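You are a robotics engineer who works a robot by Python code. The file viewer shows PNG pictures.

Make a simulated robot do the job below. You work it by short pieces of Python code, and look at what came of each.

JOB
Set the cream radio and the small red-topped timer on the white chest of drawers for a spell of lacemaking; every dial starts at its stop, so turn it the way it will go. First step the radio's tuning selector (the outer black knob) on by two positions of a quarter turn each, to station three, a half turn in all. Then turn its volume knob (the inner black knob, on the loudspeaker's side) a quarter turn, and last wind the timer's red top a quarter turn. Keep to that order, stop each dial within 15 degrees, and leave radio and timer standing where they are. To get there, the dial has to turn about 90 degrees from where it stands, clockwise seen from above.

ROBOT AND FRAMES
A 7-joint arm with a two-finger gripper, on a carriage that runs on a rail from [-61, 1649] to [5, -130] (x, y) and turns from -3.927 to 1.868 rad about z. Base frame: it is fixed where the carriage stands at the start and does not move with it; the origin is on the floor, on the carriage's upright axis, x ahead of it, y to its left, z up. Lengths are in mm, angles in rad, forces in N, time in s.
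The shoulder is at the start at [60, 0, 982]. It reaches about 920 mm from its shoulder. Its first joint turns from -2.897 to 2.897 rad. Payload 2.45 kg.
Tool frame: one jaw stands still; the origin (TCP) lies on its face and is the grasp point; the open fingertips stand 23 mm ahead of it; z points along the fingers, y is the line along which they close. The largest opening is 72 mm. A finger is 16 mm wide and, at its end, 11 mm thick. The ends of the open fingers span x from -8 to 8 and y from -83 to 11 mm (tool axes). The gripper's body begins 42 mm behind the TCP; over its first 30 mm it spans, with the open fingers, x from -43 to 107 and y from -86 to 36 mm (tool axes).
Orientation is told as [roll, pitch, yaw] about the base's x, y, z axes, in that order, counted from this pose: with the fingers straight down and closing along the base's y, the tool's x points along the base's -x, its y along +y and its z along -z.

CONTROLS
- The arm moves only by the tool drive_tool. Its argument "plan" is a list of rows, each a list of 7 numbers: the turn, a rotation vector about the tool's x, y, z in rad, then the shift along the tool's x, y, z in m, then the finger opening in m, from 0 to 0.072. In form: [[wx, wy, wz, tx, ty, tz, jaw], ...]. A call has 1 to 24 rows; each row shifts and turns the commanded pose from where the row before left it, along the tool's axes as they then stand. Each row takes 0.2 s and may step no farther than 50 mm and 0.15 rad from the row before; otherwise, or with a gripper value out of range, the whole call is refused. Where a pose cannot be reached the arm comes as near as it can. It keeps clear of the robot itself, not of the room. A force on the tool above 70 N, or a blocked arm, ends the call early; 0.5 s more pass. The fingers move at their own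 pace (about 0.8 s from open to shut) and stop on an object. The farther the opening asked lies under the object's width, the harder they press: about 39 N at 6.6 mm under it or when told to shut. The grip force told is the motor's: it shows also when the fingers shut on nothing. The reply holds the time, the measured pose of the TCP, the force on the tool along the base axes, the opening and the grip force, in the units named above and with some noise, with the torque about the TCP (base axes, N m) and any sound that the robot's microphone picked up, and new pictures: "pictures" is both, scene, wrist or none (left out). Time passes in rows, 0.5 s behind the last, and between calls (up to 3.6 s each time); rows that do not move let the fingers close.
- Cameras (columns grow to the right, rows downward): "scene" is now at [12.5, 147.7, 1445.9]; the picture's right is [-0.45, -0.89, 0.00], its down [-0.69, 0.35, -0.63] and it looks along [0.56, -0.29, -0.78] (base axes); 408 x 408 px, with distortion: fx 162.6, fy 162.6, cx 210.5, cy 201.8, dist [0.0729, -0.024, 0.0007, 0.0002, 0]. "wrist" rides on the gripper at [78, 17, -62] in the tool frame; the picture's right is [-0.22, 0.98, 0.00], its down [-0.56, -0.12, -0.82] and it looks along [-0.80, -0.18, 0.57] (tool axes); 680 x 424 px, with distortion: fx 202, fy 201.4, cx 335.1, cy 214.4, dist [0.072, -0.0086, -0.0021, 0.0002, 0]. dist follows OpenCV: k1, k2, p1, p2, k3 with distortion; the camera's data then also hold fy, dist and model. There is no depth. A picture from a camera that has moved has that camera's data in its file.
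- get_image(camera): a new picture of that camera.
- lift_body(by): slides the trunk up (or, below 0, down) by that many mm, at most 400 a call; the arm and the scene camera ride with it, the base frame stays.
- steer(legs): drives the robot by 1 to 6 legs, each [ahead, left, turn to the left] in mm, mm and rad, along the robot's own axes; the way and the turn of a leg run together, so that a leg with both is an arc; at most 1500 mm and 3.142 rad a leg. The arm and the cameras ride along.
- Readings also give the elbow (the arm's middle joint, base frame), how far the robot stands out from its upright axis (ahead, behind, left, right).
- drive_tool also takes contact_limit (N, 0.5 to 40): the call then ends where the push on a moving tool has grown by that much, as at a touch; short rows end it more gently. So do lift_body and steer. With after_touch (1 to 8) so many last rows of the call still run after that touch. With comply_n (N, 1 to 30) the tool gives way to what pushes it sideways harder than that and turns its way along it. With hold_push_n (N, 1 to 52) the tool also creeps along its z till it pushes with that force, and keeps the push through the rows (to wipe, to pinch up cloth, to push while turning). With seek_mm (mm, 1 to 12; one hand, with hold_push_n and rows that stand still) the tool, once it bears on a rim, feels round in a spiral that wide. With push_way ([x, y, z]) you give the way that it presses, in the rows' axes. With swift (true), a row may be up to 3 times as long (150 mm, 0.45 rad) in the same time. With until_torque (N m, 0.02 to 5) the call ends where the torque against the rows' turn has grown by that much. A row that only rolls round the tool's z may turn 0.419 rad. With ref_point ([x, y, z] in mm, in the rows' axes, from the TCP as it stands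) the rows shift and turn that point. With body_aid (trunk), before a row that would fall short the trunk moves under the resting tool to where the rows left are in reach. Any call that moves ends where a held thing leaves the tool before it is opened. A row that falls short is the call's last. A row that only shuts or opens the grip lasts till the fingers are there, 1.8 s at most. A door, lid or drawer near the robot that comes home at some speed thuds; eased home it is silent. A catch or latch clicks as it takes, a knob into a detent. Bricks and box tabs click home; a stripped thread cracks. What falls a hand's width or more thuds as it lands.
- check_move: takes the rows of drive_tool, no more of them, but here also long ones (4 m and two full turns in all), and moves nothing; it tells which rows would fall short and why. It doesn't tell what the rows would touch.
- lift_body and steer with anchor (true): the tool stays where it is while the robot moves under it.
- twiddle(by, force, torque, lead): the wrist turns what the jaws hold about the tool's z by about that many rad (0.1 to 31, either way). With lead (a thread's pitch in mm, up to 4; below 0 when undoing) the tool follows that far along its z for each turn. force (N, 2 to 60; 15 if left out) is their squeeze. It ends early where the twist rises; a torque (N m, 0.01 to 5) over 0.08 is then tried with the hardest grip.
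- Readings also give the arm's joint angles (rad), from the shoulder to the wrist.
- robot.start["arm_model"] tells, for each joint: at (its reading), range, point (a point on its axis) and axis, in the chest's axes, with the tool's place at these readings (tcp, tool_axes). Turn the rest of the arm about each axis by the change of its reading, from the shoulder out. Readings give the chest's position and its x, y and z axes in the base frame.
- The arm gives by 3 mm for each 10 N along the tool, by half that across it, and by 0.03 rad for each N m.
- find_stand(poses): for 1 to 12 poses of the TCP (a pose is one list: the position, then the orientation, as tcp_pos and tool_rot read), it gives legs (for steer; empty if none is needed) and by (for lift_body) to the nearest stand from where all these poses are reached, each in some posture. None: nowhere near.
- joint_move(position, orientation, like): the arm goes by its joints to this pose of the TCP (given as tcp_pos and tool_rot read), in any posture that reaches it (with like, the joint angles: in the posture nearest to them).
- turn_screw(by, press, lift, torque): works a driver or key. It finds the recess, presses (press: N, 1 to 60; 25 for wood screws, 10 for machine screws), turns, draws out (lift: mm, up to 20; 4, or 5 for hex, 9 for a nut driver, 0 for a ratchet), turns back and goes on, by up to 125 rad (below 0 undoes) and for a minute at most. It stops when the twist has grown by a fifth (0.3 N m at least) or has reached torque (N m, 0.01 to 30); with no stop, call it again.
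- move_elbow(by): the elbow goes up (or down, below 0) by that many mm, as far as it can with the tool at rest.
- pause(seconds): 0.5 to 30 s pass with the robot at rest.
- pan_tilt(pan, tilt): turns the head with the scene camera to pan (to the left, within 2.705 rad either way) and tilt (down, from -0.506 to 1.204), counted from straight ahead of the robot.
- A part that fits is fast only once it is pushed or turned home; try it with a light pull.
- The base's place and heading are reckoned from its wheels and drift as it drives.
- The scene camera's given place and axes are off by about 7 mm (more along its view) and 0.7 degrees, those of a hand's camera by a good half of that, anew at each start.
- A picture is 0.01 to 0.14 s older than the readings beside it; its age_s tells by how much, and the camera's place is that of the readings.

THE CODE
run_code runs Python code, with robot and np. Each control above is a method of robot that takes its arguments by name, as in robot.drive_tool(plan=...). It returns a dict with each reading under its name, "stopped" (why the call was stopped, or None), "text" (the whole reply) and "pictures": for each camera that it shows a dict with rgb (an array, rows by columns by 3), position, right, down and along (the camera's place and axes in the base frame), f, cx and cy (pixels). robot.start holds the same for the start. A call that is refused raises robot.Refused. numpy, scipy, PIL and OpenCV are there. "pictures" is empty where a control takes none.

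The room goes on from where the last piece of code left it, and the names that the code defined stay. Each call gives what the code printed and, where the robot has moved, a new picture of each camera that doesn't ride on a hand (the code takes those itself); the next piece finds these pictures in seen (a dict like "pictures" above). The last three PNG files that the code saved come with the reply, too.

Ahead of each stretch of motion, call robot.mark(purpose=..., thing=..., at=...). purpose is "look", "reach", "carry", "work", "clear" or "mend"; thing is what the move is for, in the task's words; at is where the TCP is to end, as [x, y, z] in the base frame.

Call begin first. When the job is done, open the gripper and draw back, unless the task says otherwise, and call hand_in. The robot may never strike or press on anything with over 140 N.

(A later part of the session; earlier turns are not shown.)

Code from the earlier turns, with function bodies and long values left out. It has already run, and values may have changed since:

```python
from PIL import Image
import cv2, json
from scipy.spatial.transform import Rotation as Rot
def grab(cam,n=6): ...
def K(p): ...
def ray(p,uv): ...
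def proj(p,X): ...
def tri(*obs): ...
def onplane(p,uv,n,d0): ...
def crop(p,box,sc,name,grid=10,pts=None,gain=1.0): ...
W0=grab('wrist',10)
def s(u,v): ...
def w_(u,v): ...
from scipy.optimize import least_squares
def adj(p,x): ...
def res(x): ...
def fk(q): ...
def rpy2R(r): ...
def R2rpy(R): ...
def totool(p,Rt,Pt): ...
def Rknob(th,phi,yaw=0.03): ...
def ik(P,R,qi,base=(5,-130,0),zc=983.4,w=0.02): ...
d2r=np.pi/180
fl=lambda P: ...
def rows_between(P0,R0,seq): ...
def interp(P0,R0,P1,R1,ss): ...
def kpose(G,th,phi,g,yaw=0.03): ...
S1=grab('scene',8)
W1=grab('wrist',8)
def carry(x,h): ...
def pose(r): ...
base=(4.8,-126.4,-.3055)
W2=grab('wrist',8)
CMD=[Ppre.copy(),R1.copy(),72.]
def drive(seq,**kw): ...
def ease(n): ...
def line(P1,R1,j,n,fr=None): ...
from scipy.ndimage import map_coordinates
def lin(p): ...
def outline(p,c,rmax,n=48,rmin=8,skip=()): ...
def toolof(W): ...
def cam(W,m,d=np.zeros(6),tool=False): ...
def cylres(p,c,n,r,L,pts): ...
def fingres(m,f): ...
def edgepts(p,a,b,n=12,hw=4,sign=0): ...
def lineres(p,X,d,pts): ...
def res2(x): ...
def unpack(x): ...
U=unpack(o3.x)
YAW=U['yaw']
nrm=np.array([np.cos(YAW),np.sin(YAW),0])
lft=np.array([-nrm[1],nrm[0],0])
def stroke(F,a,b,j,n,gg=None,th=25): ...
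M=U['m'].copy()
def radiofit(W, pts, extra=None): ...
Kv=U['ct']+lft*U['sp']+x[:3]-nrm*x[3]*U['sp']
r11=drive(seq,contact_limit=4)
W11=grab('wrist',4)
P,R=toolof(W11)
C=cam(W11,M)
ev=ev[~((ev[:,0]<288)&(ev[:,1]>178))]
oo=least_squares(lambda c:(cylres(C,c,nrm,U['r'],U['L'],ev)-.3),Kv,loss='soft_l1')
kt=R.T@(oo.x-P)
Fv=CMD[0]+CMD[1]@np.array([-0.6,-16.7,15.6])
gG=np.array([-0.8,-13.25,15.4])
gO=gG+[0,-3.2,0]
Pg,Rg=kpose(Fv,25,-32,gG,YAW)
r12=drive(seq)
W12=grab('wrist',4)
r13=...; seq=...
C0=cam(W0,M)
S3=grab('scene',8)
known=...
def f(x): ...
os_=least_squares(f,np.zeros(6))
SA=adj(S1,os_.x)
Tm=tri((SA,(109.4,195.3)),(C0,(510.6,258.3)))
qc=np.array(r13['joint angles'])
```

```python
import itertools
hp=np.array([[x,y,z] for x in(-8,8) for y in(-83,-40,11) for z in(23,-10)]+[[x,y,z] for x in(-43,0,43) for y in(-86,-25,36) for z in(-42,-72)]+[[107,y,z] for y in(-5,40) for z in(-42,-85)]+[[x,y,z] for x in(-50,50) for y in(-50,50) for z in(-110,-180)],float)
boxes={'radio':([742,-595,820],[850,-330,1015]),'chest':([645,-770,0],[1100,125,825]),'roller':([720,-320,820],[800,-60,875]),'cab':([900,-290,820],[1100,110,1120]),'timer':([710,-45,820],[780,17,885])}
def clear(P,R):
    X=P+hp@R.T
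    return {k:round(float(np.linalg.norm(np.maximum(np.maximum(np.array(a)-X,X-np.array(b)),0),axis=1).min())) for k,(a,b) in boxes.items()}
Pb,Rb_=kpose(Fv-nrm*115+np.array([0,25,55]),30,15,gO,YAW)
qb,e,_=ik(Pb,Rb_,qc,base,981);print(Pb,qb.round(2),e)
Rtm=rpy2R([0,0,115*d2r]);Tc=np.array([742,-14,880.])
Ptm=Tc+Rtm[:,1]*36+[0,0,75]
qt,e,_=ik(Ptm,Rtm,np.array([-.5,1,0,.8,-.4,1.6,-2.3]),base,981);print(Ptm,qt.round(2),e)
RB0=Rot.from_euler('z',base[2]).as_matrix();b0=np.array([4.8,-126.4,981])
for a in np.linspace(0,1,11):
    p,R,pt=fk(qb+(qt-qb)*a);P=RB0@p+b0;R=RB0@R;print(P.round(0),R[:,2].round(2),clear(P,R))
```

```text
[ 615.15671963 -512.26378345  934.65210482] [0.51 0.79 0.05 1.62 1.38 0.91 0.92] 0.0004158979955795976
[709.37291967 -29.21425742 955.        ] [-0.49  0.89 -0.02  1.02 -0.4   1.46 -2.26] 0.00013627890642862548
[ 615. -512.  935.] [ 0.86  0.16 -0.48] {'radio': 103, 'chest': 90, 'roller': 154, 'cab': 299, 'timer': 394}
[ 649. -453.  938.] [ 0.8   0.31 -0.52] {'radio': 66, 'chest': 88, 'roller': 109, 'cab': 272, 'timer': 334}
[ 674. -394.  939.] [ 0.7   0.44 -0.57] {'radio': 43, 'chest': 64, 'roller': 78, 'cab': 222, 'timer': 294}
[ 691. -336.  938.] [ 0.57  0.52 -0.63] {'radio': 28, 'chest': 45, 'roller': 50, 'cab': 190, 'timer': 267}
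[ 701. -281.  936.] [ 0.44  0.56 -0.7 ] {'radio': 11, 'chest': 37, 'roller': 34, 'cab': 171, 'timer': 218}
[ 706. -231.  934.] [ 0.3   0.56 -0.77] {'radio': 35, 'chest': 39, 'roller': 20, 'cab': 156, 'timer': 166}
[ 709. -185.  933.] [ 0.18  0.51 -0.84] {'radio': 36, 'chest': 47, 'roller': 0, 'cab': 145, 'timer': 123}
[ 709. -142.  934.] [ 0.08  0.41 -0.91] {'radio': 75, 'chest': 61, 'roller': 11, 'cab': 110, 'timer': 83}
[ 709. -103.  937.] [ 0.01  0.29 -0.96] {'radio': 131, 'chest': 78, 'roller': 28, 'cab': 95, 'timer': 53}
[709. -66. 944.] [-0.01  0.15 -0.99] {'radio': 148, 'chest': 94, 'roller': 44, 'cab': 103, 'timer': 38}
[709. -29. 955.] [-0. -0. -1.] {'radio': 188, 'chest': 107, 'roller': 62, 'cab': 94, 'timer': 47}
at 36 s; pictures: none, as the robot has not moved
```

```python
Pb,Rb_=kpose(Fv-nrm*110+np.array([0,35,55]),28,-15,gO,YAW)
qb,e,_=ik(Pb,Rb_,qc,base,981);print(Pb,qb.round(2),e)
Ptm=Tc+Rtm[:,1]*36+[0,0,85]
qt,e,_=ik(Ptm,Rtm,np.array([-.5,1,0,.8,-.4,1.6,-2.3]),base,981)
aa=np.linspace(0,1,201);path=[]
for a in aa:
    p,R,pt=fk(qb+(qt-qb)*a);path.append((RB0@p+b0,RB0@R))
e0=Pb-path[0][0];e1=Ptm-path[-1][0]
path=[(P+e0*(1-a)+e1*a+np.array([-70,0,60])*np.sin(np.pi*a),R) for a,(P,R) in zip(aa,path)]
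ang=np.r_[0,np.cumsum([np.linalg.norm(Rot.from_matrix(path[i][1].T@path[i+1][1]).as_rotvec()) for i in range(200)])];print(ang[-1])
for P,R in path[::20]:print(P.round(0),R[:,2].round(2),clear(P,R))
# way out
out=[(CMD[0],CMD[1],33),(*kpose(Fv-nrm*2,25,58,gO,YAW),33),(*kpose(Fv-nrm*11,25,57,gO,YAW),33),(*kpose(Fv-nrm*22+[0,0,2],25,53,gO,YAW),35)]
n=10
for i in range(1,n+1):
    t=i/n;e=.6*t+.4*t*t*(3-2*t);u=1-(1-e)**1.3
    out.append((*kpose(Fv-nrm*(22+88*u)+np.array([0,35*e**1.5,2+53*e]),25+3*e,53-68*e,gO,YAW),35+37*min(1,1.5*e)))
rows=rows_between(CMD[0],CMD[1],out);print([round(np.linalg.norm(r[:3]),2) for r in rows]);print(robot.check_move(plan=rows)['text'])
for P,R,j in out[3::2]:print(P.round(0),clear(P,R))
```

```text
[ 619.72159581 -497.87581927  942.72620949] [ 0.15  0.75 -0.36  1.78  1.88  0.95  0.23] 0.0007127334389542979
4.7460421676644735
[ 620. -498.  943.] [ 0.89 -0.09 -0.45] {'radio': 98, 'chest': 80, 'roller': 133, 'cab': 289, 'timer': 381}
[ 640. -429.  964.] [ 0.87  0.13 -0.48] {'radio': 75, 'chest': 83, 'roller': 107, 'cab': 271, 'timer': 325}
[ 648. -360.  982.] [ 0.79  0.33 -0.52] {'radio': 69, 'chest': 89, 'roller': 104, 'cab': 235, 'timer': 288}
[ 648. -294.  995.] [ 0.66  0.48 -0.58] {'radio': 80, 'chest': 95, 'roller': 108, 'cab': 227, 'timer': 255}
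[ 643. -235. 1001.] [ 0.5   0.57 -0.65] {'radio': 102, 'chest': 100, 'roller': 106, 'cab': 230, 'timer': 207}
[ 639. -183. 1002.] [ 0.34  0.59 -0.73] {'radio': 94, 'chest': 105, 'roller': 92, 'cab': 232, 'timer': 170}
[ 639. -141.  997.] [ 0.19  0.55 -0.81] {'radio': 101, 'chest': 111, 'roller': 78, 'cab': 200, 'timer': 140}
[ 646. -106.  989.] [ 0.07  0.46 -0.88] {'radio': 130, 'chest': 117, 'roller': 70, 'cab': 166, 'timer': 108}
[661. -77. 979.] [-0.    0.33 -0.95] {'radio': 163, 'chest': 120, 'roller': 70, 'cab': 143, 'timer': 77}
[682. -52. 970.] [-0.03  0.17 -0.99] {'radio': 167, 'chest': 120, 'roller': 70, 'cab': 128, 'timer': 60}
[709. -29. 965.] [-0. -0. -1.] {'radio': 188, 'chest': 117, 'roller': 72, 'cab': 95, 'timer': 57}
[np.float64(0.0), np.float64(0.0), np.float64(0.02), np.float64(0.07), np.float64(0.08), np.float64(0.11), np.float64(0.12), np.float64(0.14), np.float64(0.14), np.float64(0.14), np.float64(0.14), np.float64(0.12), np.float64(0.11), np.float64(0.08)]
every row is in reach
[ 707. -532.  869.] {'radio': 10, 'chest': 2, 'roller': 156, 'cab': 251, 'timer': 424}
[ 689. -531.  881.] {'radio': 28, 'chest': 20, 'roller': 147, 'cab': 258, 'timer': 415}
[ 667. -527.  897.] {'radio': 51, 'chest': 51, 'roller': 138, 'cab': 266, 'timer': 402}
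[ 645. -519.  915.] {'radio': 73, 'chest': 71, 'roller': 135, 'cab': 276, 'timer': 393}
[ 628. -508.  931.] {'radio': 90, 'chest': 83, 'roller': 135, 'cab': 285, 'timer': 386}
[ 620. -498.  943.] {'radio': 98, 'chest': 80, 'roller': 133, 'cab': 289, 'timer': 381}
at 36 s; pictures: scene
```

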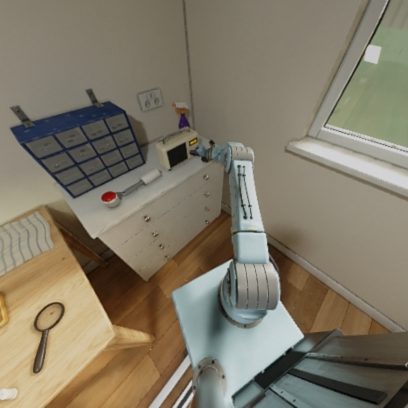

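```python
robot.mark(purpose='clear',thing="radio's volume knob",at=[float(a) for a in out[-1][0]])
r14=drive(out);print(r14['text'])
W14=grab('wrist',8)
Image.fromarray(W14['rgb']).resize((1360,848),Image.LANCZOS).save('b.png')
C=cam(W14,M);uv=proj(C,np.array([U['ct'],Kv]));print(uv)
# straight-on view of the knob faces
def rectify(C,W,c,ex,ey,w,h,sc):
    gx,gy=np.meshgrid(np.arange(-w*sc//2,w*sc//2)/sc,np.arange(-h*sc//2,h*sc//2)/sc)
    uv=proj(C,(c+gx.reshape(-1,1)*ex+gy.reshape(-1,1)*ey)).reshape(*gx.shape,2).astype(np.float32)
    im=cv2.remap(W['rgb'],uv[...,0],uv[...,1],cv2.INTER_CUBIC);return (255*(im/255.)**(1/1.6)).astype(np.uint8)
cm=(U['ct']+Kv)/2-nrm*1.5
A=rectify(cam(W2,M),W2,cm,-lft,np.array([0,0,-1.]),110,50,10);B=rectify(C,W14,cm-nrm*1,-lft,np.array([0,0,-1.]),110,50,10)
Image.fromarray(np.vstack([A,B])).save('a.png')
```

```text
stopped: None | err [ 1.9 -0.4  1.4] [ 0.08 -0.06  0.06]
clock: 39.2
tcp_pos: [621.6, -498.3, 944.1]
tool_rot: [0.517, 1.023, -2.654]
force: [0.0, 0.6, 0.3]
torque: [0.0, -0.01, -0.01]
width: 72.0
grip_force: 0.0
joint angles: [0.422, 0.719, 0.038, 1.778, 1.946, 0.719, 0.11]
elbow: [286.2, -341.5, 1259.8]
joints allow a turn about the tool's z of: [4.014, -3.316]
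trunk travel left (down, up): [-465.0, 125.0]
robot x, y, heading: [5.1, -120.3, -0.311]
stands out: [726.0, 782.0, 1912.0, 267.0]
chest position: [4.9, -126.3, 980.5]
chest axes: [[0.9536, -0.301, 0.0], [0.301, 0.9536, -0.0001], [0.0, 0.0001, 1.0]]
head pan, tilt: [-0.471, 0.887]
[[393.5651777   75.14791593]
 [340.89713801  80.93915312]]
at 39 s; pictures: scene, b.png, a.png
```

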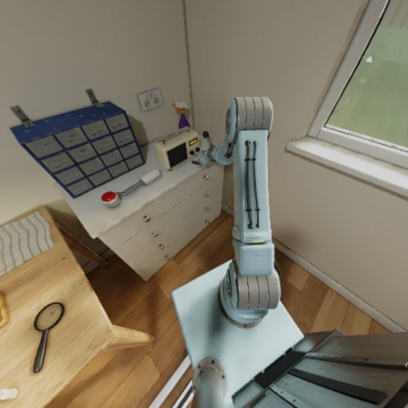

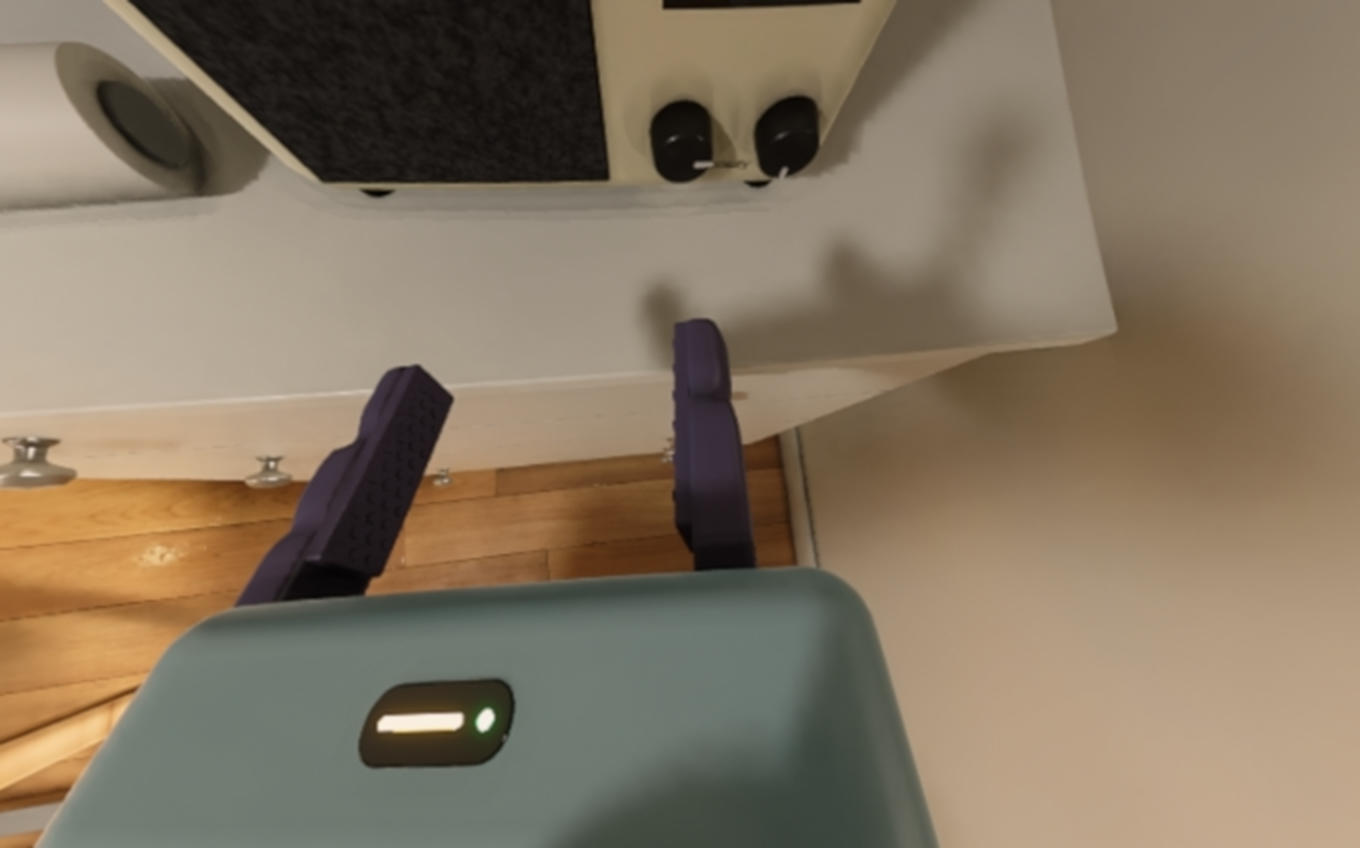

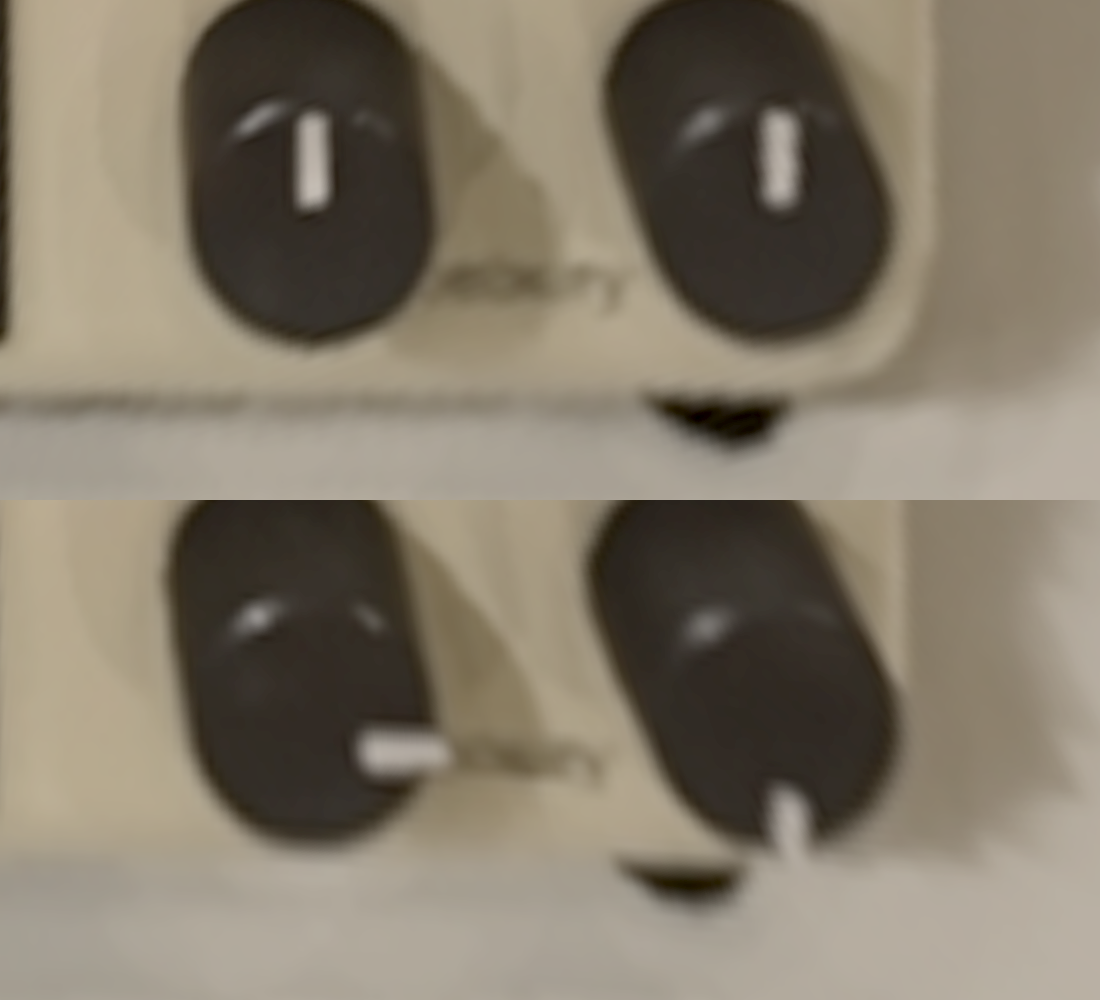

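```python
def atang(x):
    i=np.interp(x,ang,np.arange(201));k=min(int(i),199);f=i-k
    P,R=interp(*path[k],*path[k+1],[f])[0];return P,R
steps=np.r_[.05,.11,np.full(30,.147),.12,.07];steps*=ang[-1]/steps.sum();print(steps.max())
trav=[(*atang(x),72) for x in np.cumsum(steps)];trav[-1]=(Ptm,Rtm,72)
rows=rows_between(CMD[0],CMD[1],trav);print(max(np.linalg.norm(r[:3]) for r in rows),max(np.linalg.norm(r[3:6]) for r in rows))
chk=robot.check_move(plan=rows_between(CMD[0],CMD[1],trav[1::2]+[(Ptm-[0,0,80],Rtm,72)]))['text'];print(chk)
if 'every row' in chk and max(np.linalg.norm(r[:3]) for r in rows)<.15:
    robot.mark(purpose='reach',thing="timer's red top",at=[float(a) for a in Ptm-[0,0,80]])
    r15=drive(trav[:22],pictures='wrist');W15=r15['pictures']['wrist']
    if r15['stopped'] is None:
        r16=drive(trav[22:]);print(r16['text'])
        W16=grab('wrist',8)
        Image.fromarray(W15['rgb']).resize((1360,848),Image.LANCZOS).save('a.png')
        Image.fromarray(W16['rgb']).resize((1360,848),Image.LANCZOS).save('b.png')
```

```text
0.14656894929552047
0.14656818059558785 0.02197394253577428
every row is in reach
stopped: None | err [-2.2 -0.4  4.2] [ 0.01 -0.07  0.  ]
stopped: None | err [1.9 1.2 1.3] [-0.16 -0.07  0.11]
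clock: 46.8
tcp_pos: [711.3, -28.0, 966.3]
tool_rot: [0.0, 0.003, 2.009]
force: [-0.8, 0.5, 1.1]
torque: [-0.03, -0.02, 0.01]
width: 72.0
grip_force: 0.1
joint angles: [-0.316, 0.915, 0.394, 0.99, -0.775, 1.538, -2.107]
elbow: [404.2, -127.2, 1203.6]
joints allow a turn about the tool's z of: [6.283, -1.047]
trunk travel left (down, up): [-465.0, 125.0]
robot x, y, heading: [5.1, -120.3, -0.311]
stands out: [716.0, 782.0, 1912.0, 242.0]
chest position: [4.8, -126.3, 981.4]
chest axes: [[0.9536, -0.301, 0.0001], [0.301, 0.9536, 0.0], [-0.0001, 0.0, 1.0]]
head pan, tilt: [-0.471, 0.887]
at 47 s; pictures: scene, a.png, b.png
```

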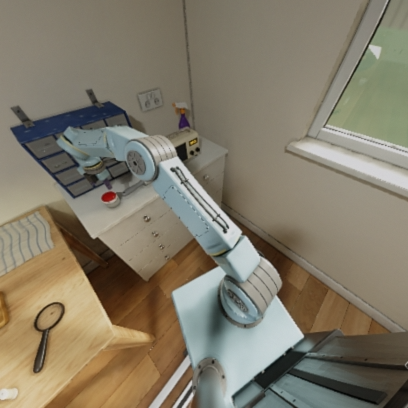

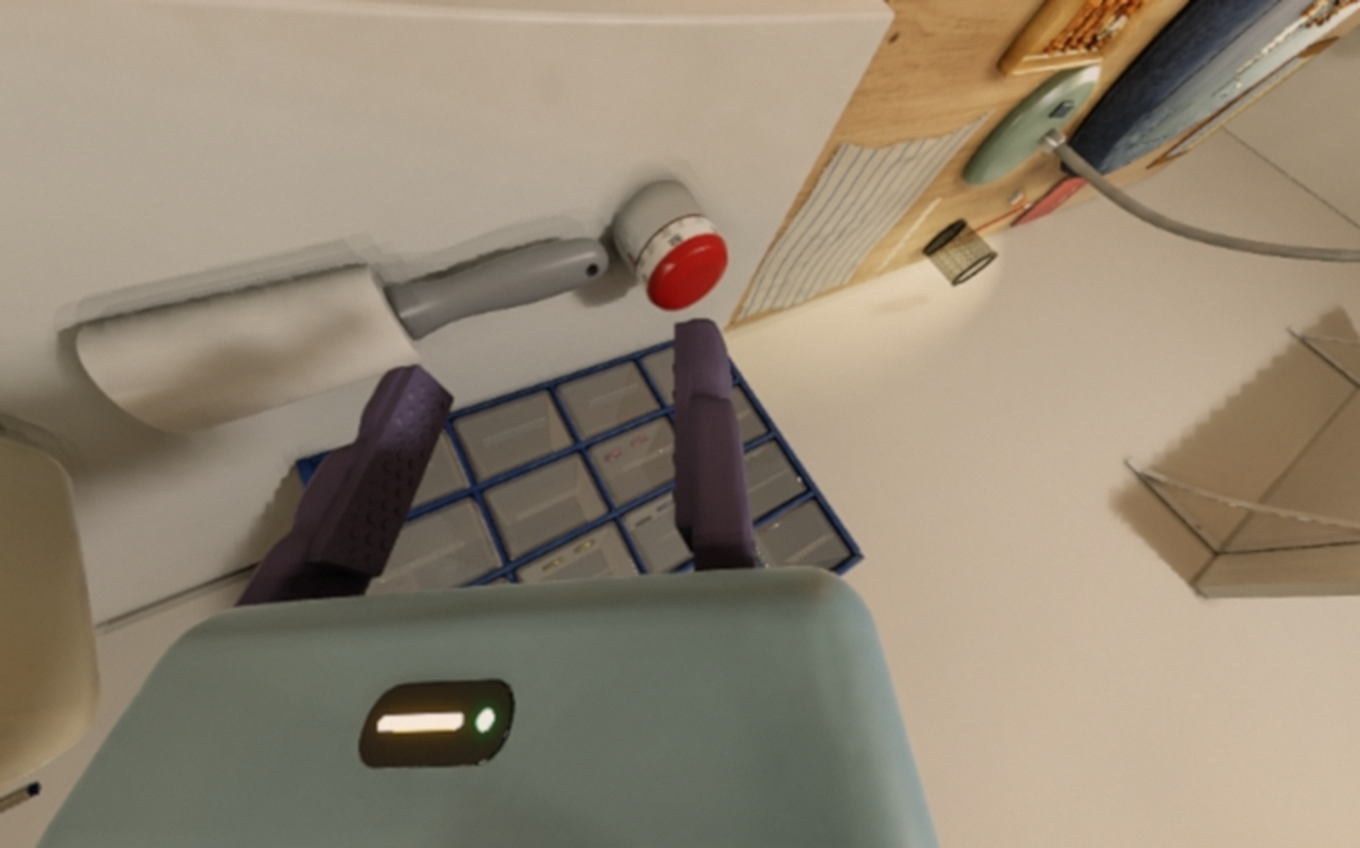

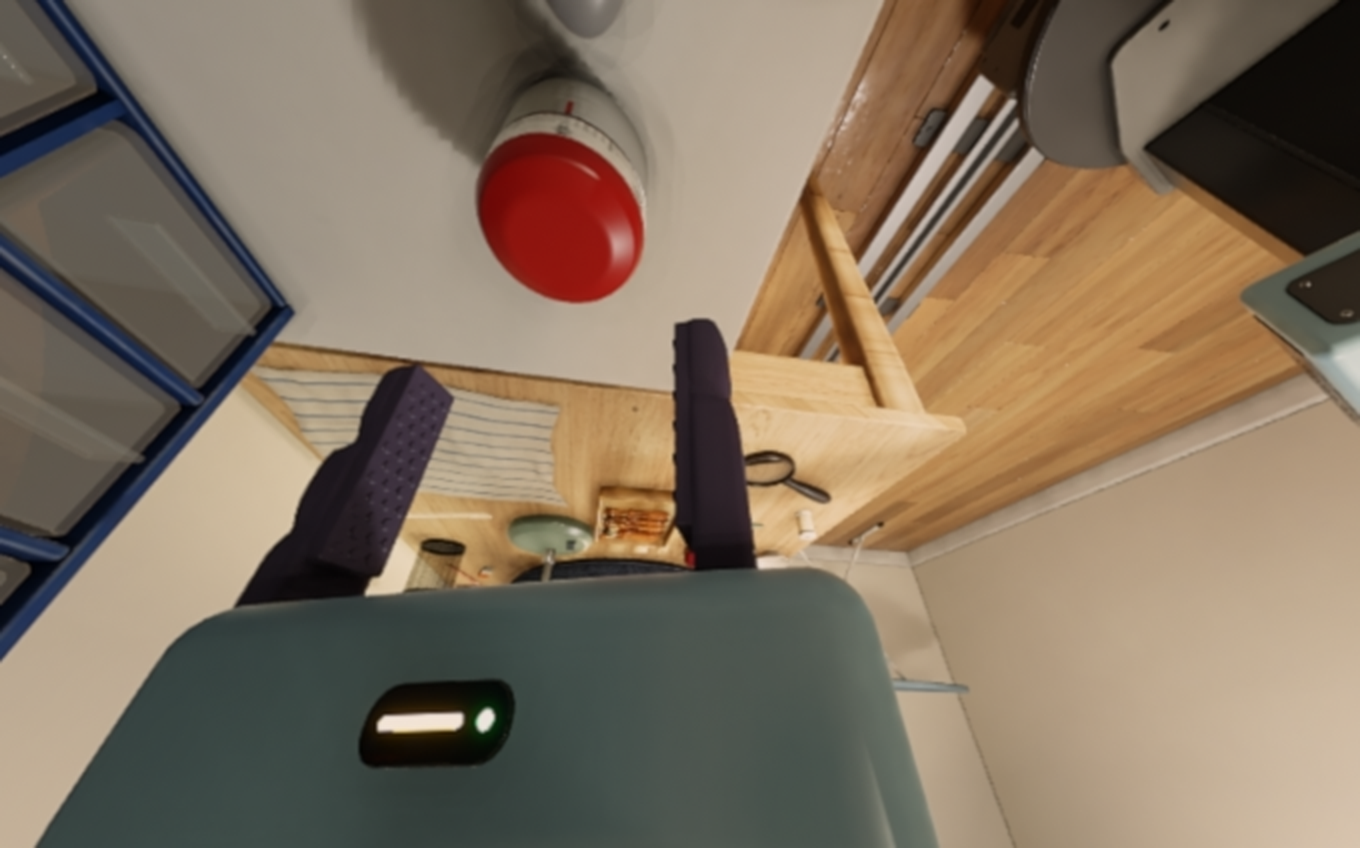

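```python
crop(W16,(220,0,350,160),7,'a.png',gain=1.5)
crop(W15,(280,80,380,165),12,'b.png',gain=1.3)
print(W15['age_s'],toolof(W15)[0],r15['tcp_pos'],toolof(W16)[0],r16['tcp_pos'])
```

```text
0.111 [ 640.2676375  -130.38993119  998.81652985] [638.5, -129.8, 999.3] [711.77204375 -26.7141097  967.10879792] [711.3, -28.0, 966.3]
at 47 s; pictures: a.png, b.png
```

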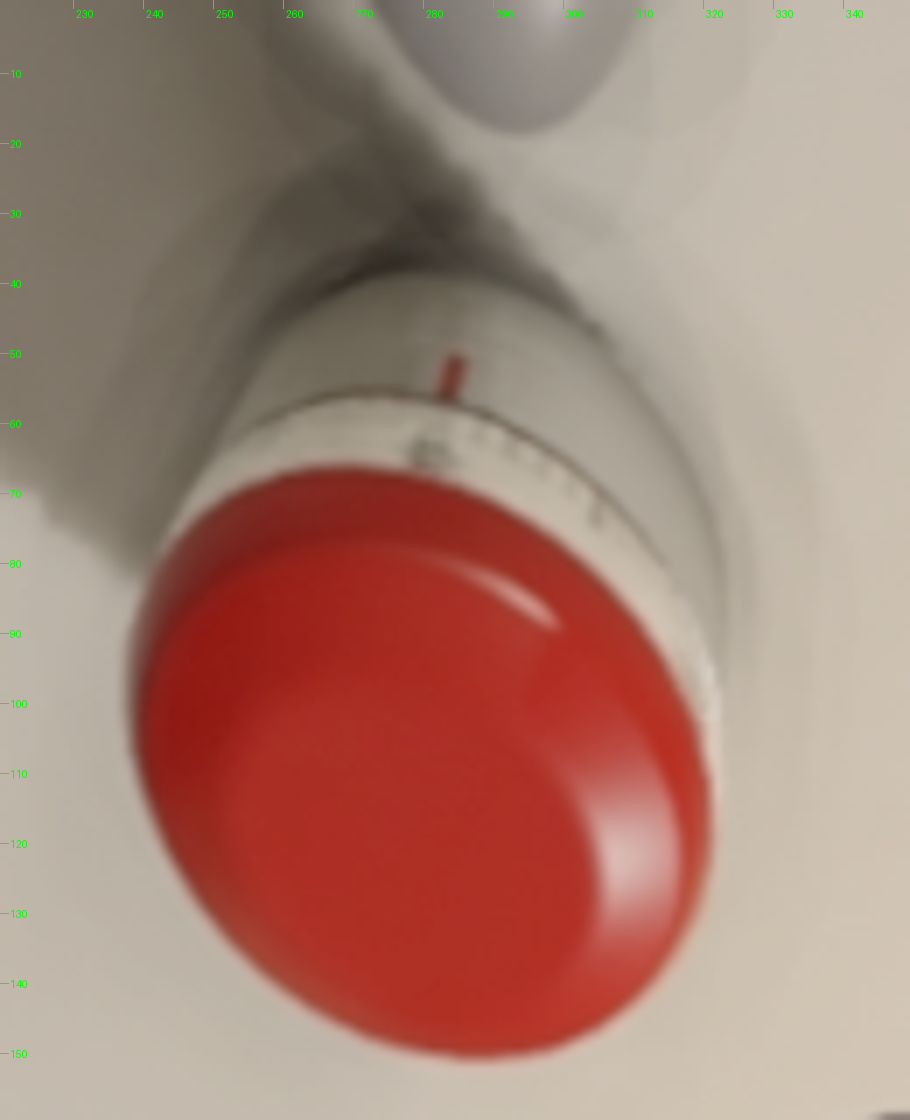

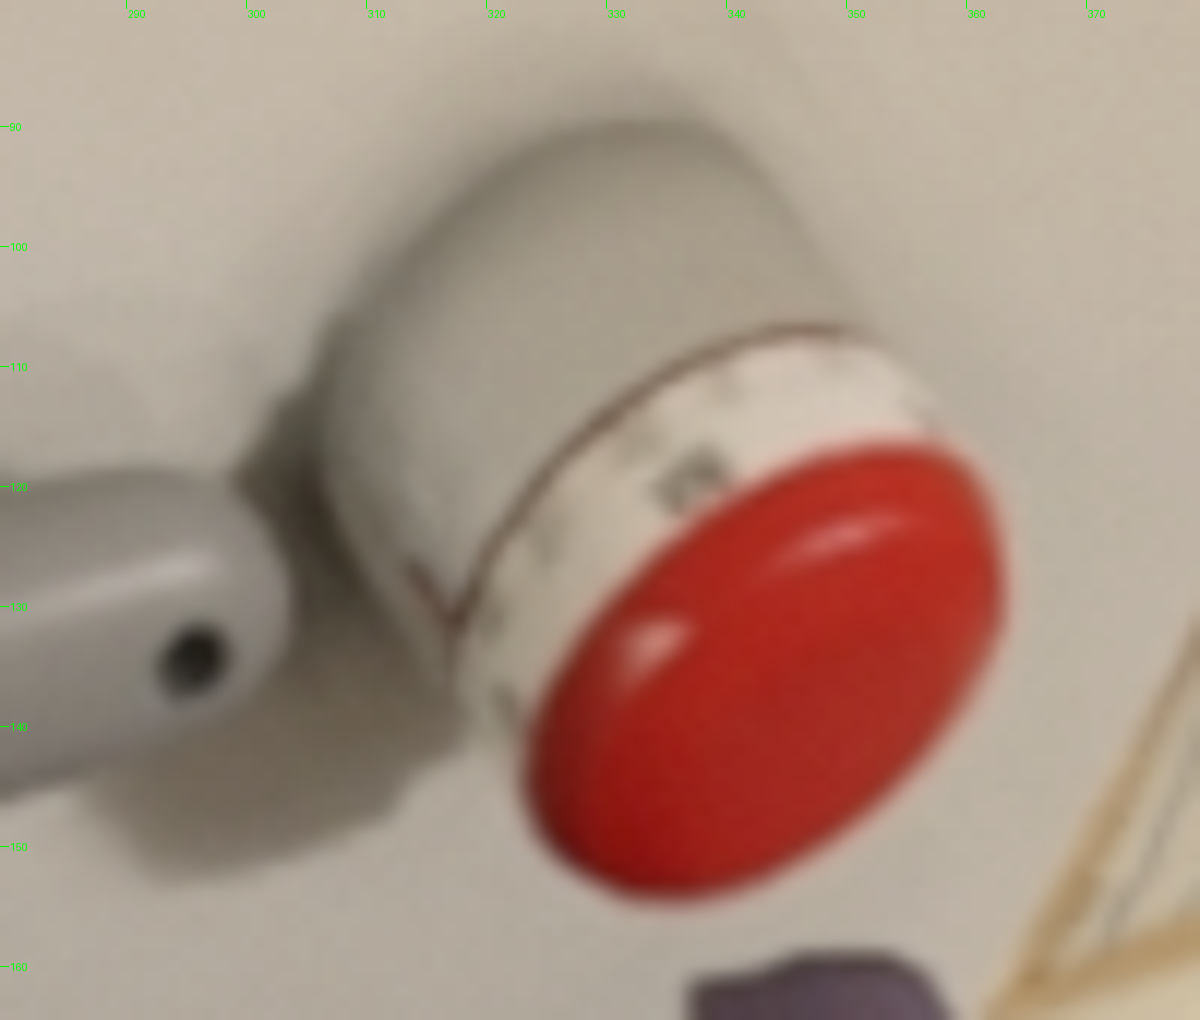

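```python
a16=lambda P:np.array(P)/7+[219.5,-.5];a15=lambda P:np.array(P)/12+[279.5,79.5]
TO={('seam',16):a16([(225,447),(270,415),(320,398),(370,393),(420,397),(480,413),(540,445),(600,490),(650,545)]),
('red',16):a16([(190,522),(230,493),(280,472),(340,465),(400,470),(460,487),(520,517),(580,565),(640,630),(685,700)]),
('foot',16):a16([(320,298),(370,277),(420,270),(480,277),(540,298),(600,340)]),
('seam',15):a15([(460,620),(490,555),(540,485),(600,425),(670,372),(740,340),(810,329),(850,332)]),
('red',15):a15([(530,735),(570,665),(620,600),(690,525),(760,475),(830,447),(900,440)]),
('foot',15):a15([(340,340),(400,255),(480,180),(560,135),(640,120)])}
def redout(p,c,rmax,n=48):
    I=p['rgb'].astype(float);gI=(I[...,1]+I[...,2])/2-.5*I[...,0];out=[]
    for a in np.arange(n)*2*np.pi/n:
        rr=np.arange(5,rmax,.1);v=map_coordinates(gI,[c[1]+rr*np.sin(a),c[0]+rr*np.cos(a)],order=3)
        i0=np.where(v<0)[0]
        if len(i0)==0: continue
        i0=i0[-1];dv=np.gradient(v);lo=max(i0-12,0);i=lo+np.argmax(dv[lo:i0+20]);out.append([c[0]+rr[i]*np.cos(a),c[1]+rr[i]*np.sin(a)])
    return np.array(out)
RO={16:redout(W16,(280,110),52),15:redout(W15,(343,135),27)}
TW={15:W15,16:W16};ez=np.array([0,0,1.])
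aa_=np.linspace(0,2*np.pi,120,endpoint=False);RING=np.c_[np.cos(aa_),np.sin(aa_),0*aa_];DD=RING[:,:2]
def hullres(C,rings,c,pts):
    uv=proj(C,np.concatenate([np.array([c[0],c[1],z])+RING*r for r,z in rings]));return ((pts@DD.T)-(uv@DD.T).max(0)).max(1)
def caprings(r,z,h,b): return [(r,z)]+[(r-b+b*np.cos(t),z+h-b*.7+b*.7*np.sin(t)) for t in np.linspace(0,np.pi/2,6)]
def tres(x):
    c=x[:2];r,zs,zr,h,b,rf,zf=x[2:9];out=[]
    for i,k in enumerate(TW):
        d=x[9+6*i:15+6*i];C=cam(TW[k],M,d);out+=[d[:3]/1.2,d[3:]/.003]
        for nme,rr,z in(('seam',r,zs),('red',r,zr),('foot',rf,zf)):
            if (nme,k) in TO: out.append(hullres(C,[(rr,z)],c,TO[nme,k])/(1 if nme=='foot' else .4))
        if k in RO: out.append(hullres(C,caprings(r,zr,h,b),c,RO[k])/.5)
    out.append([(rf-r)/1.5,(b-8)/5]);return np.concatenate(out)
ot=least_squares(tres,np.r_[745,-14,29,855,868,12,8,29,825,np.zeros(12)],loss='soft_l1');print(ot.cost,len(ot.fun),ot.x.round(2));print(np.sqrt(np.diag(np.linalg.inv(ot.jac.T@ot.jac)))[:9].round(2))
C15=cam(W15,M,ot.x[9:15]);C16=cam(W16,M,ot.x[15:21])
print('index',tri((C15,a15((412,570))),(C16,a16((456,357)))))
print('handle tip',tri((C15,(303.5,129)),(C16,(294,18))))
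print('corner',tri((C15,(431,277.5)),(C16,(0,327)))[0] , tri((C15,(362,167)),(C16,(146,155))))
x=ot.x;uv=proj(C16,np.concatenate([np.array([x[0],x[1],z])+RING[::3]*r for r,z in[(x[2],x[3]),(x[2],x[4]),(x[7],x[8])]]))
crop(W16,(220,0,350,160),7,'a.png',gain=1.5,pts=np.r_[uv,RO[16]])
```

```text
18.482120364871633 155 [ 7.5095e+02 -8.7700e+00  3.0700e+01  8.5554e+02  8.7174e+02  1.1170e+01
  1.5910e+01  3.1080e+01  8.2406e+02  1.5000e-01 -3.1000e-01  4.8000e-01
  0.0000e+00 -0.0000e+00 -0.0000e+00 -1.5000e-01  3.1000e-01 -4.8000e-01
  0.0000e+00 -0.0000e+00  0.0000e+00]
[1.36 1.62 0.38 2.04 1.89 1.11 2.56 0.61 2.53]
index (array([751.9, -40.1, 846.2]), [0.2, 0.2])
handle tip (array([745.7, -59.2, 851.9]), [0.2, 0.2])
corner [ 705.9  -89.9 1044.2] (array([883.3,  90.1, 853. ]), [9.6, 9.6])
at 47 s; pictures: a.png
```

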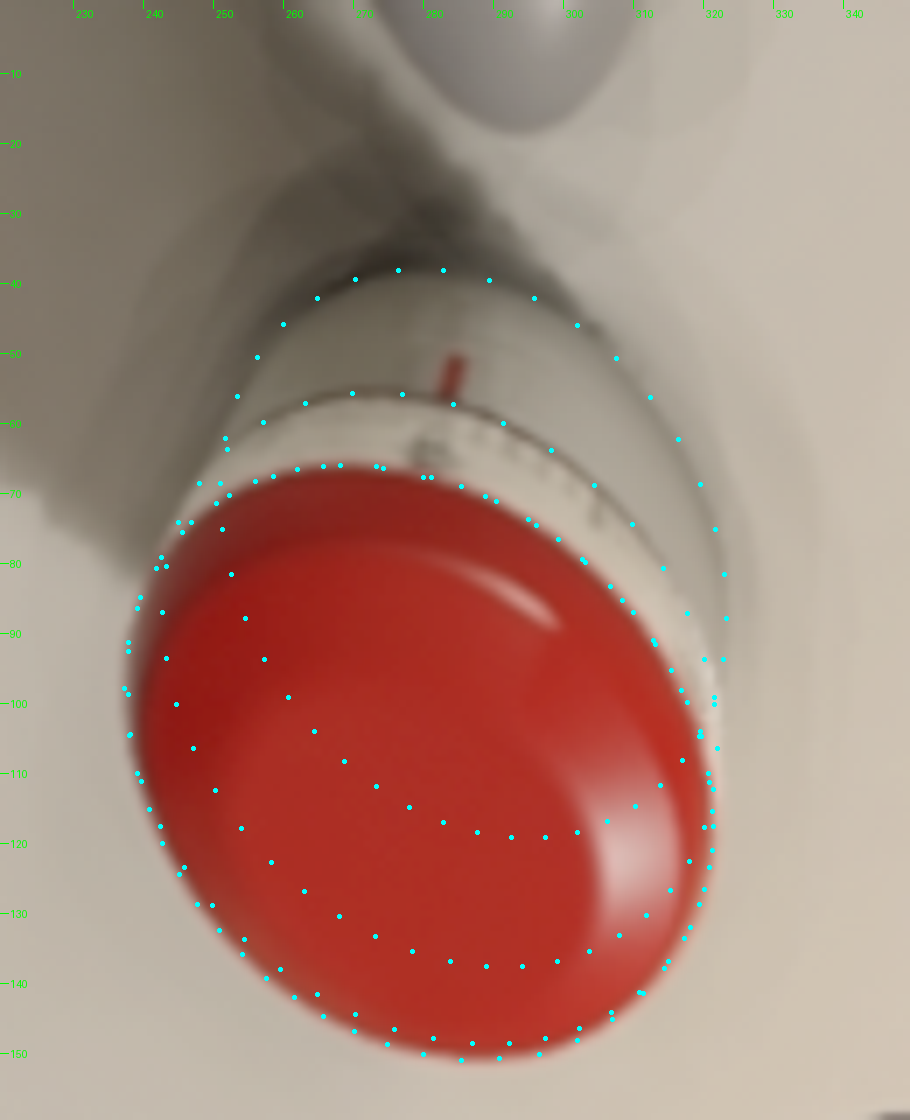

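```python
P16,R16=toolof(W16);P16=P16+ot.x[15:18]
off=(P16+np.array(r16['tcp_pos']))/2-CMD[0];print(off)
Tax=np.array([ot.x[0],ot.x[1],883.5])-off
def tpose(yaw,dy,dz=0,T=None):
    R=rpy2R([0,0,yaw*d2r]);return (Tax if T is None else T)+R[:,1]*dy+[0,0,dz],R
Pd,Rd=tpose(115,35.8);print(Pd,CMD[0])
H=CMD[0][2]-Pd[2]
seq=[]
for zf,lf in((.08,.2),(.25,.6),(.45,.92),(.62,1)):
    P=CMD[0]+(Pd-CMD[0])*np.array([lf,lf,zf]);seq.append((P,Rd,72))
robot.mark(purpose='reach',thing="timer's red top",at=[float(a) for a in Pd])
seq+=[(Pd+[0,0,a],Rd,72) for a in(22,14,7,2,0)]
r17=drive(seq,contact_limit=4);print(r17['text'])
W17=grab('wrist',8)
Image.fromarray(W17['rgb']).resize((1360,848),Image.LANCZOS).save('b.png')
crop(W17,(180,70,380,280),5,'a.png',gain=1.5)
```

```text
[2.08597033 2.0104977  1.46499845]
[716.41661324 -25.91501933 882.03500155] [709.37291967 -29.21425742 965.        ]
stopped: None | err [1.4 0.8 0.1] [-0.05 -0.02 -0.01]
clock: 50.6
tcp_pos: [717.8, -25.1, 882.1]
tool_rot: [0.0, 0.001, 2.007]
force: [0.3, 0.0, 0.2]
torque: [0.02, 0.02, -0.01]
width: 72.0
grip_force: 0.2
joint angles: [-0.314, 1.016, 0.393, 1.044, -0.749, 1.351, -2.005]
elbow: [423.7, -129.9, 1166.7]
joints allow a turn about the tool's z of: [6.283, -1.047]
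trunk travel left (down, up): [-465.0, 125.0]
robot x, y, heading: [5.1, -120.3, -0.311]
stands out: [723.0, 782.0, 1912.0, 242.0]
chest position: [5.1, -126.3, 981.4]
chest axes: [[0.9536, -0.301, -0.0001], [0.301, 0.9536, -0.0001], [0.0002, 0.0001, 1.0]]
head pan, tilt: [-0.471, 0.887]
at 51 s; pictures: scene, b.png, a.png
```

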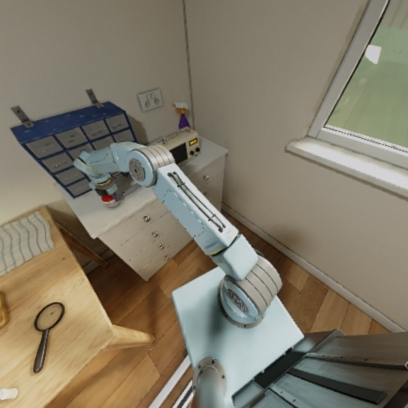

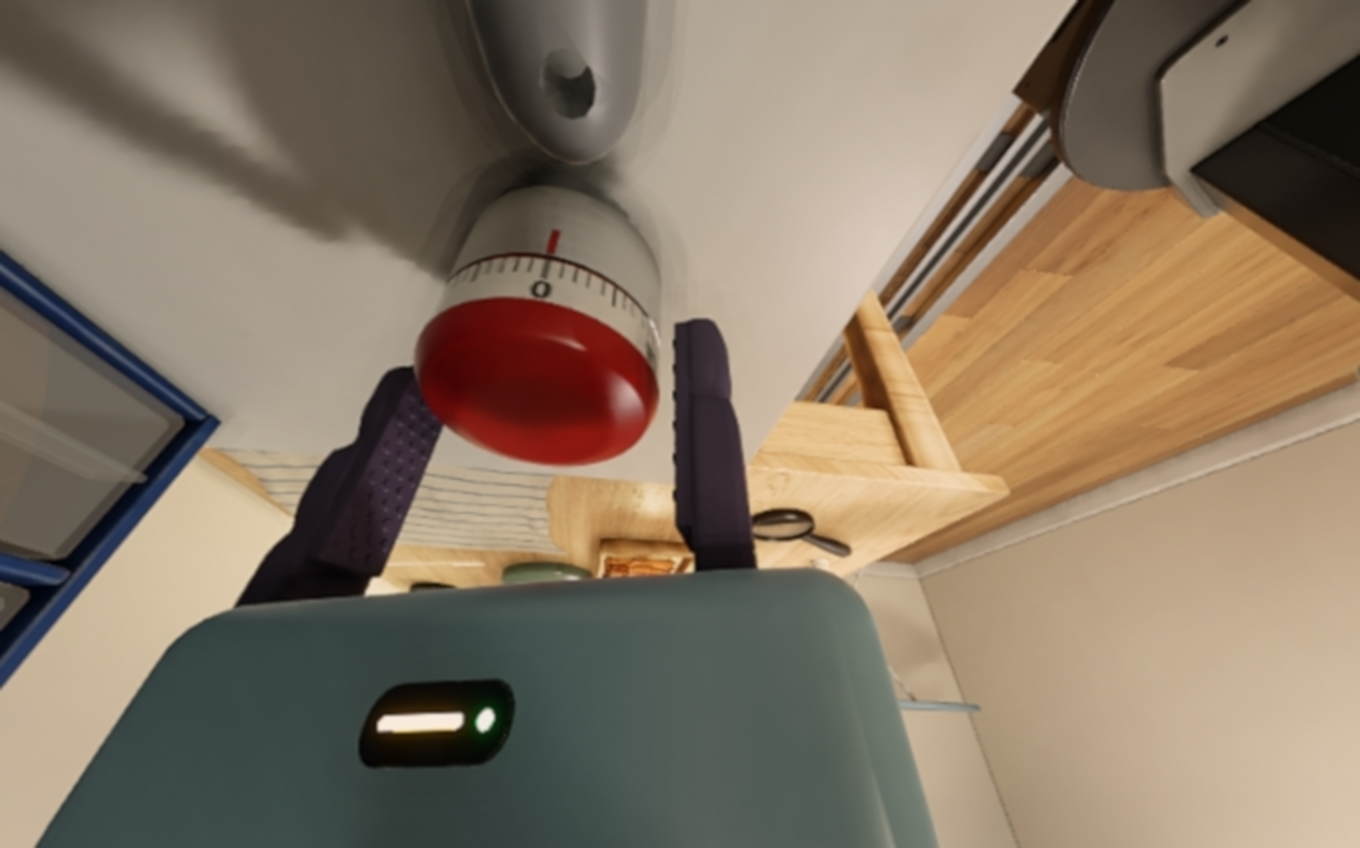

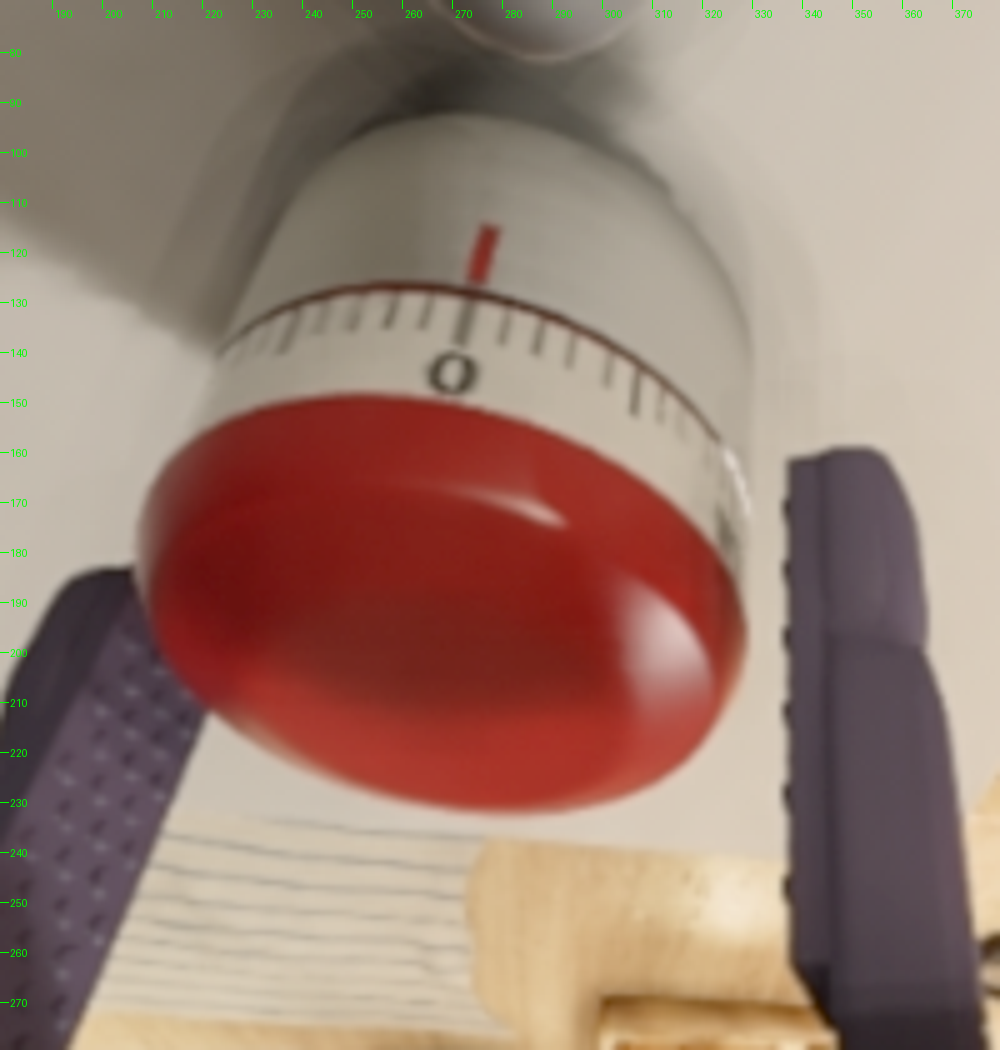

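```python
a17=lambda P:np.array(P)/5+[179.5,69.5]
TO['seam',17]=a17([(225,350),(260,318),(300,299),(350,288),(400,285),(450,288),(520,302),(580,327),(640,365),(690,410),(720,445)])
TO['red',17]=a17([(185,445),(230,417),(290,399),(360,393),(430,398),(500,412),(570,440),(640,482),(700,540)])
TO['foot',17]=a17([(350,140),(400,119),(450,113),(510,118),(570,135),(630,163)])
RO[17]=redout(W17,(268,190),68);TW[17]=W17
ot2=least_squares(tres,np.r_[ot.x,np.zeros(6)],loss='soft_l1');print(ot2.cost,len(ot2.fun),ot2.x.round(2));x=ot2.x
P17,R17=toolof(W17);P17=P17+x[21:24];R17=Rot.from_rotvec(x[24:27]).as_matrix()@R17
print('axis at seam in tool',R17.T@(np.array([x[0],x[1],x[3]])-P17),'red',R17.T@(np.array([x[0],x[1],x[4]])-P17))
def unroll(C,W,c,r,z0=835,z1=878,az=(150,390),sc=6):
    A,Z=np.meshgrid(np.arange(az[0],az[1],1/sc)*d2r,np.arange(z1,z0,-1/sc*.54))
    X=np.stack([c[0]+r*np.cos(A),c[1]+r*np.sin(A),Z],-1)
    uv=proj(C,X.reshape(-1,3)).reshape(*A.shape,2).astype(np.float32)
    im=cv2.remap(W['rgb'],uv[...,0],uv[...,1],cv2.INTER_CUBIC);im=(255*(im/255.)**(1/1.3)).astype(np.uint8)
    vis=((C['position']-X)[...,:2]*np.stack([np.cos(A),np.sin(A)],-1)).sum(-1)>0;im[~vis]=0
    im=np.ascontiguousarray(im)
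    for a in range(az[0],az[1],15): cv2.line(im,((a-az[0])*sc,0),((a-az[0])*sc,10),(0,255,0));cv2.putText(im,str(a),((a-az[0])*sc+2,22),0,.4,(0,255,0))
    return im
Image.fromarray(np.vstack([unroll(cam(TW[k],M,x[9+6*i:15+6*i]),TW[k],x[:2],x[2]) for i,k in enumerate(TW)])).save('a.png')
```

```text
228.72903082021728 235 [ 7.5143e+02 -8.7800e+00  3.0680e+01  8.5530e+02  8.7119e+02  1.1030e+01
  1.4730e+01  3.0940e+01  8.2346e+02  1.7000e-01 -6.5000e-01  2.8000e-01
  0.0000e+00 -0.0000e+00 -0.0000e+00  2.6000e-01  1.0000e-02 -5.2000e-01
  0.0000e+00 -0.0000e+00 -0.0000e+00 -4.5000e-01  6.3000e-01  2.0000e-01
 -0.0000e+00 -0.0000e+00  0.0000e+00]
axis at seam in tool [ -0.32455517 -36.49983539  28.75975906] red [ -0.24524972 -36.55774162  12.87085626]
at 51 s; pictures: a.png
```

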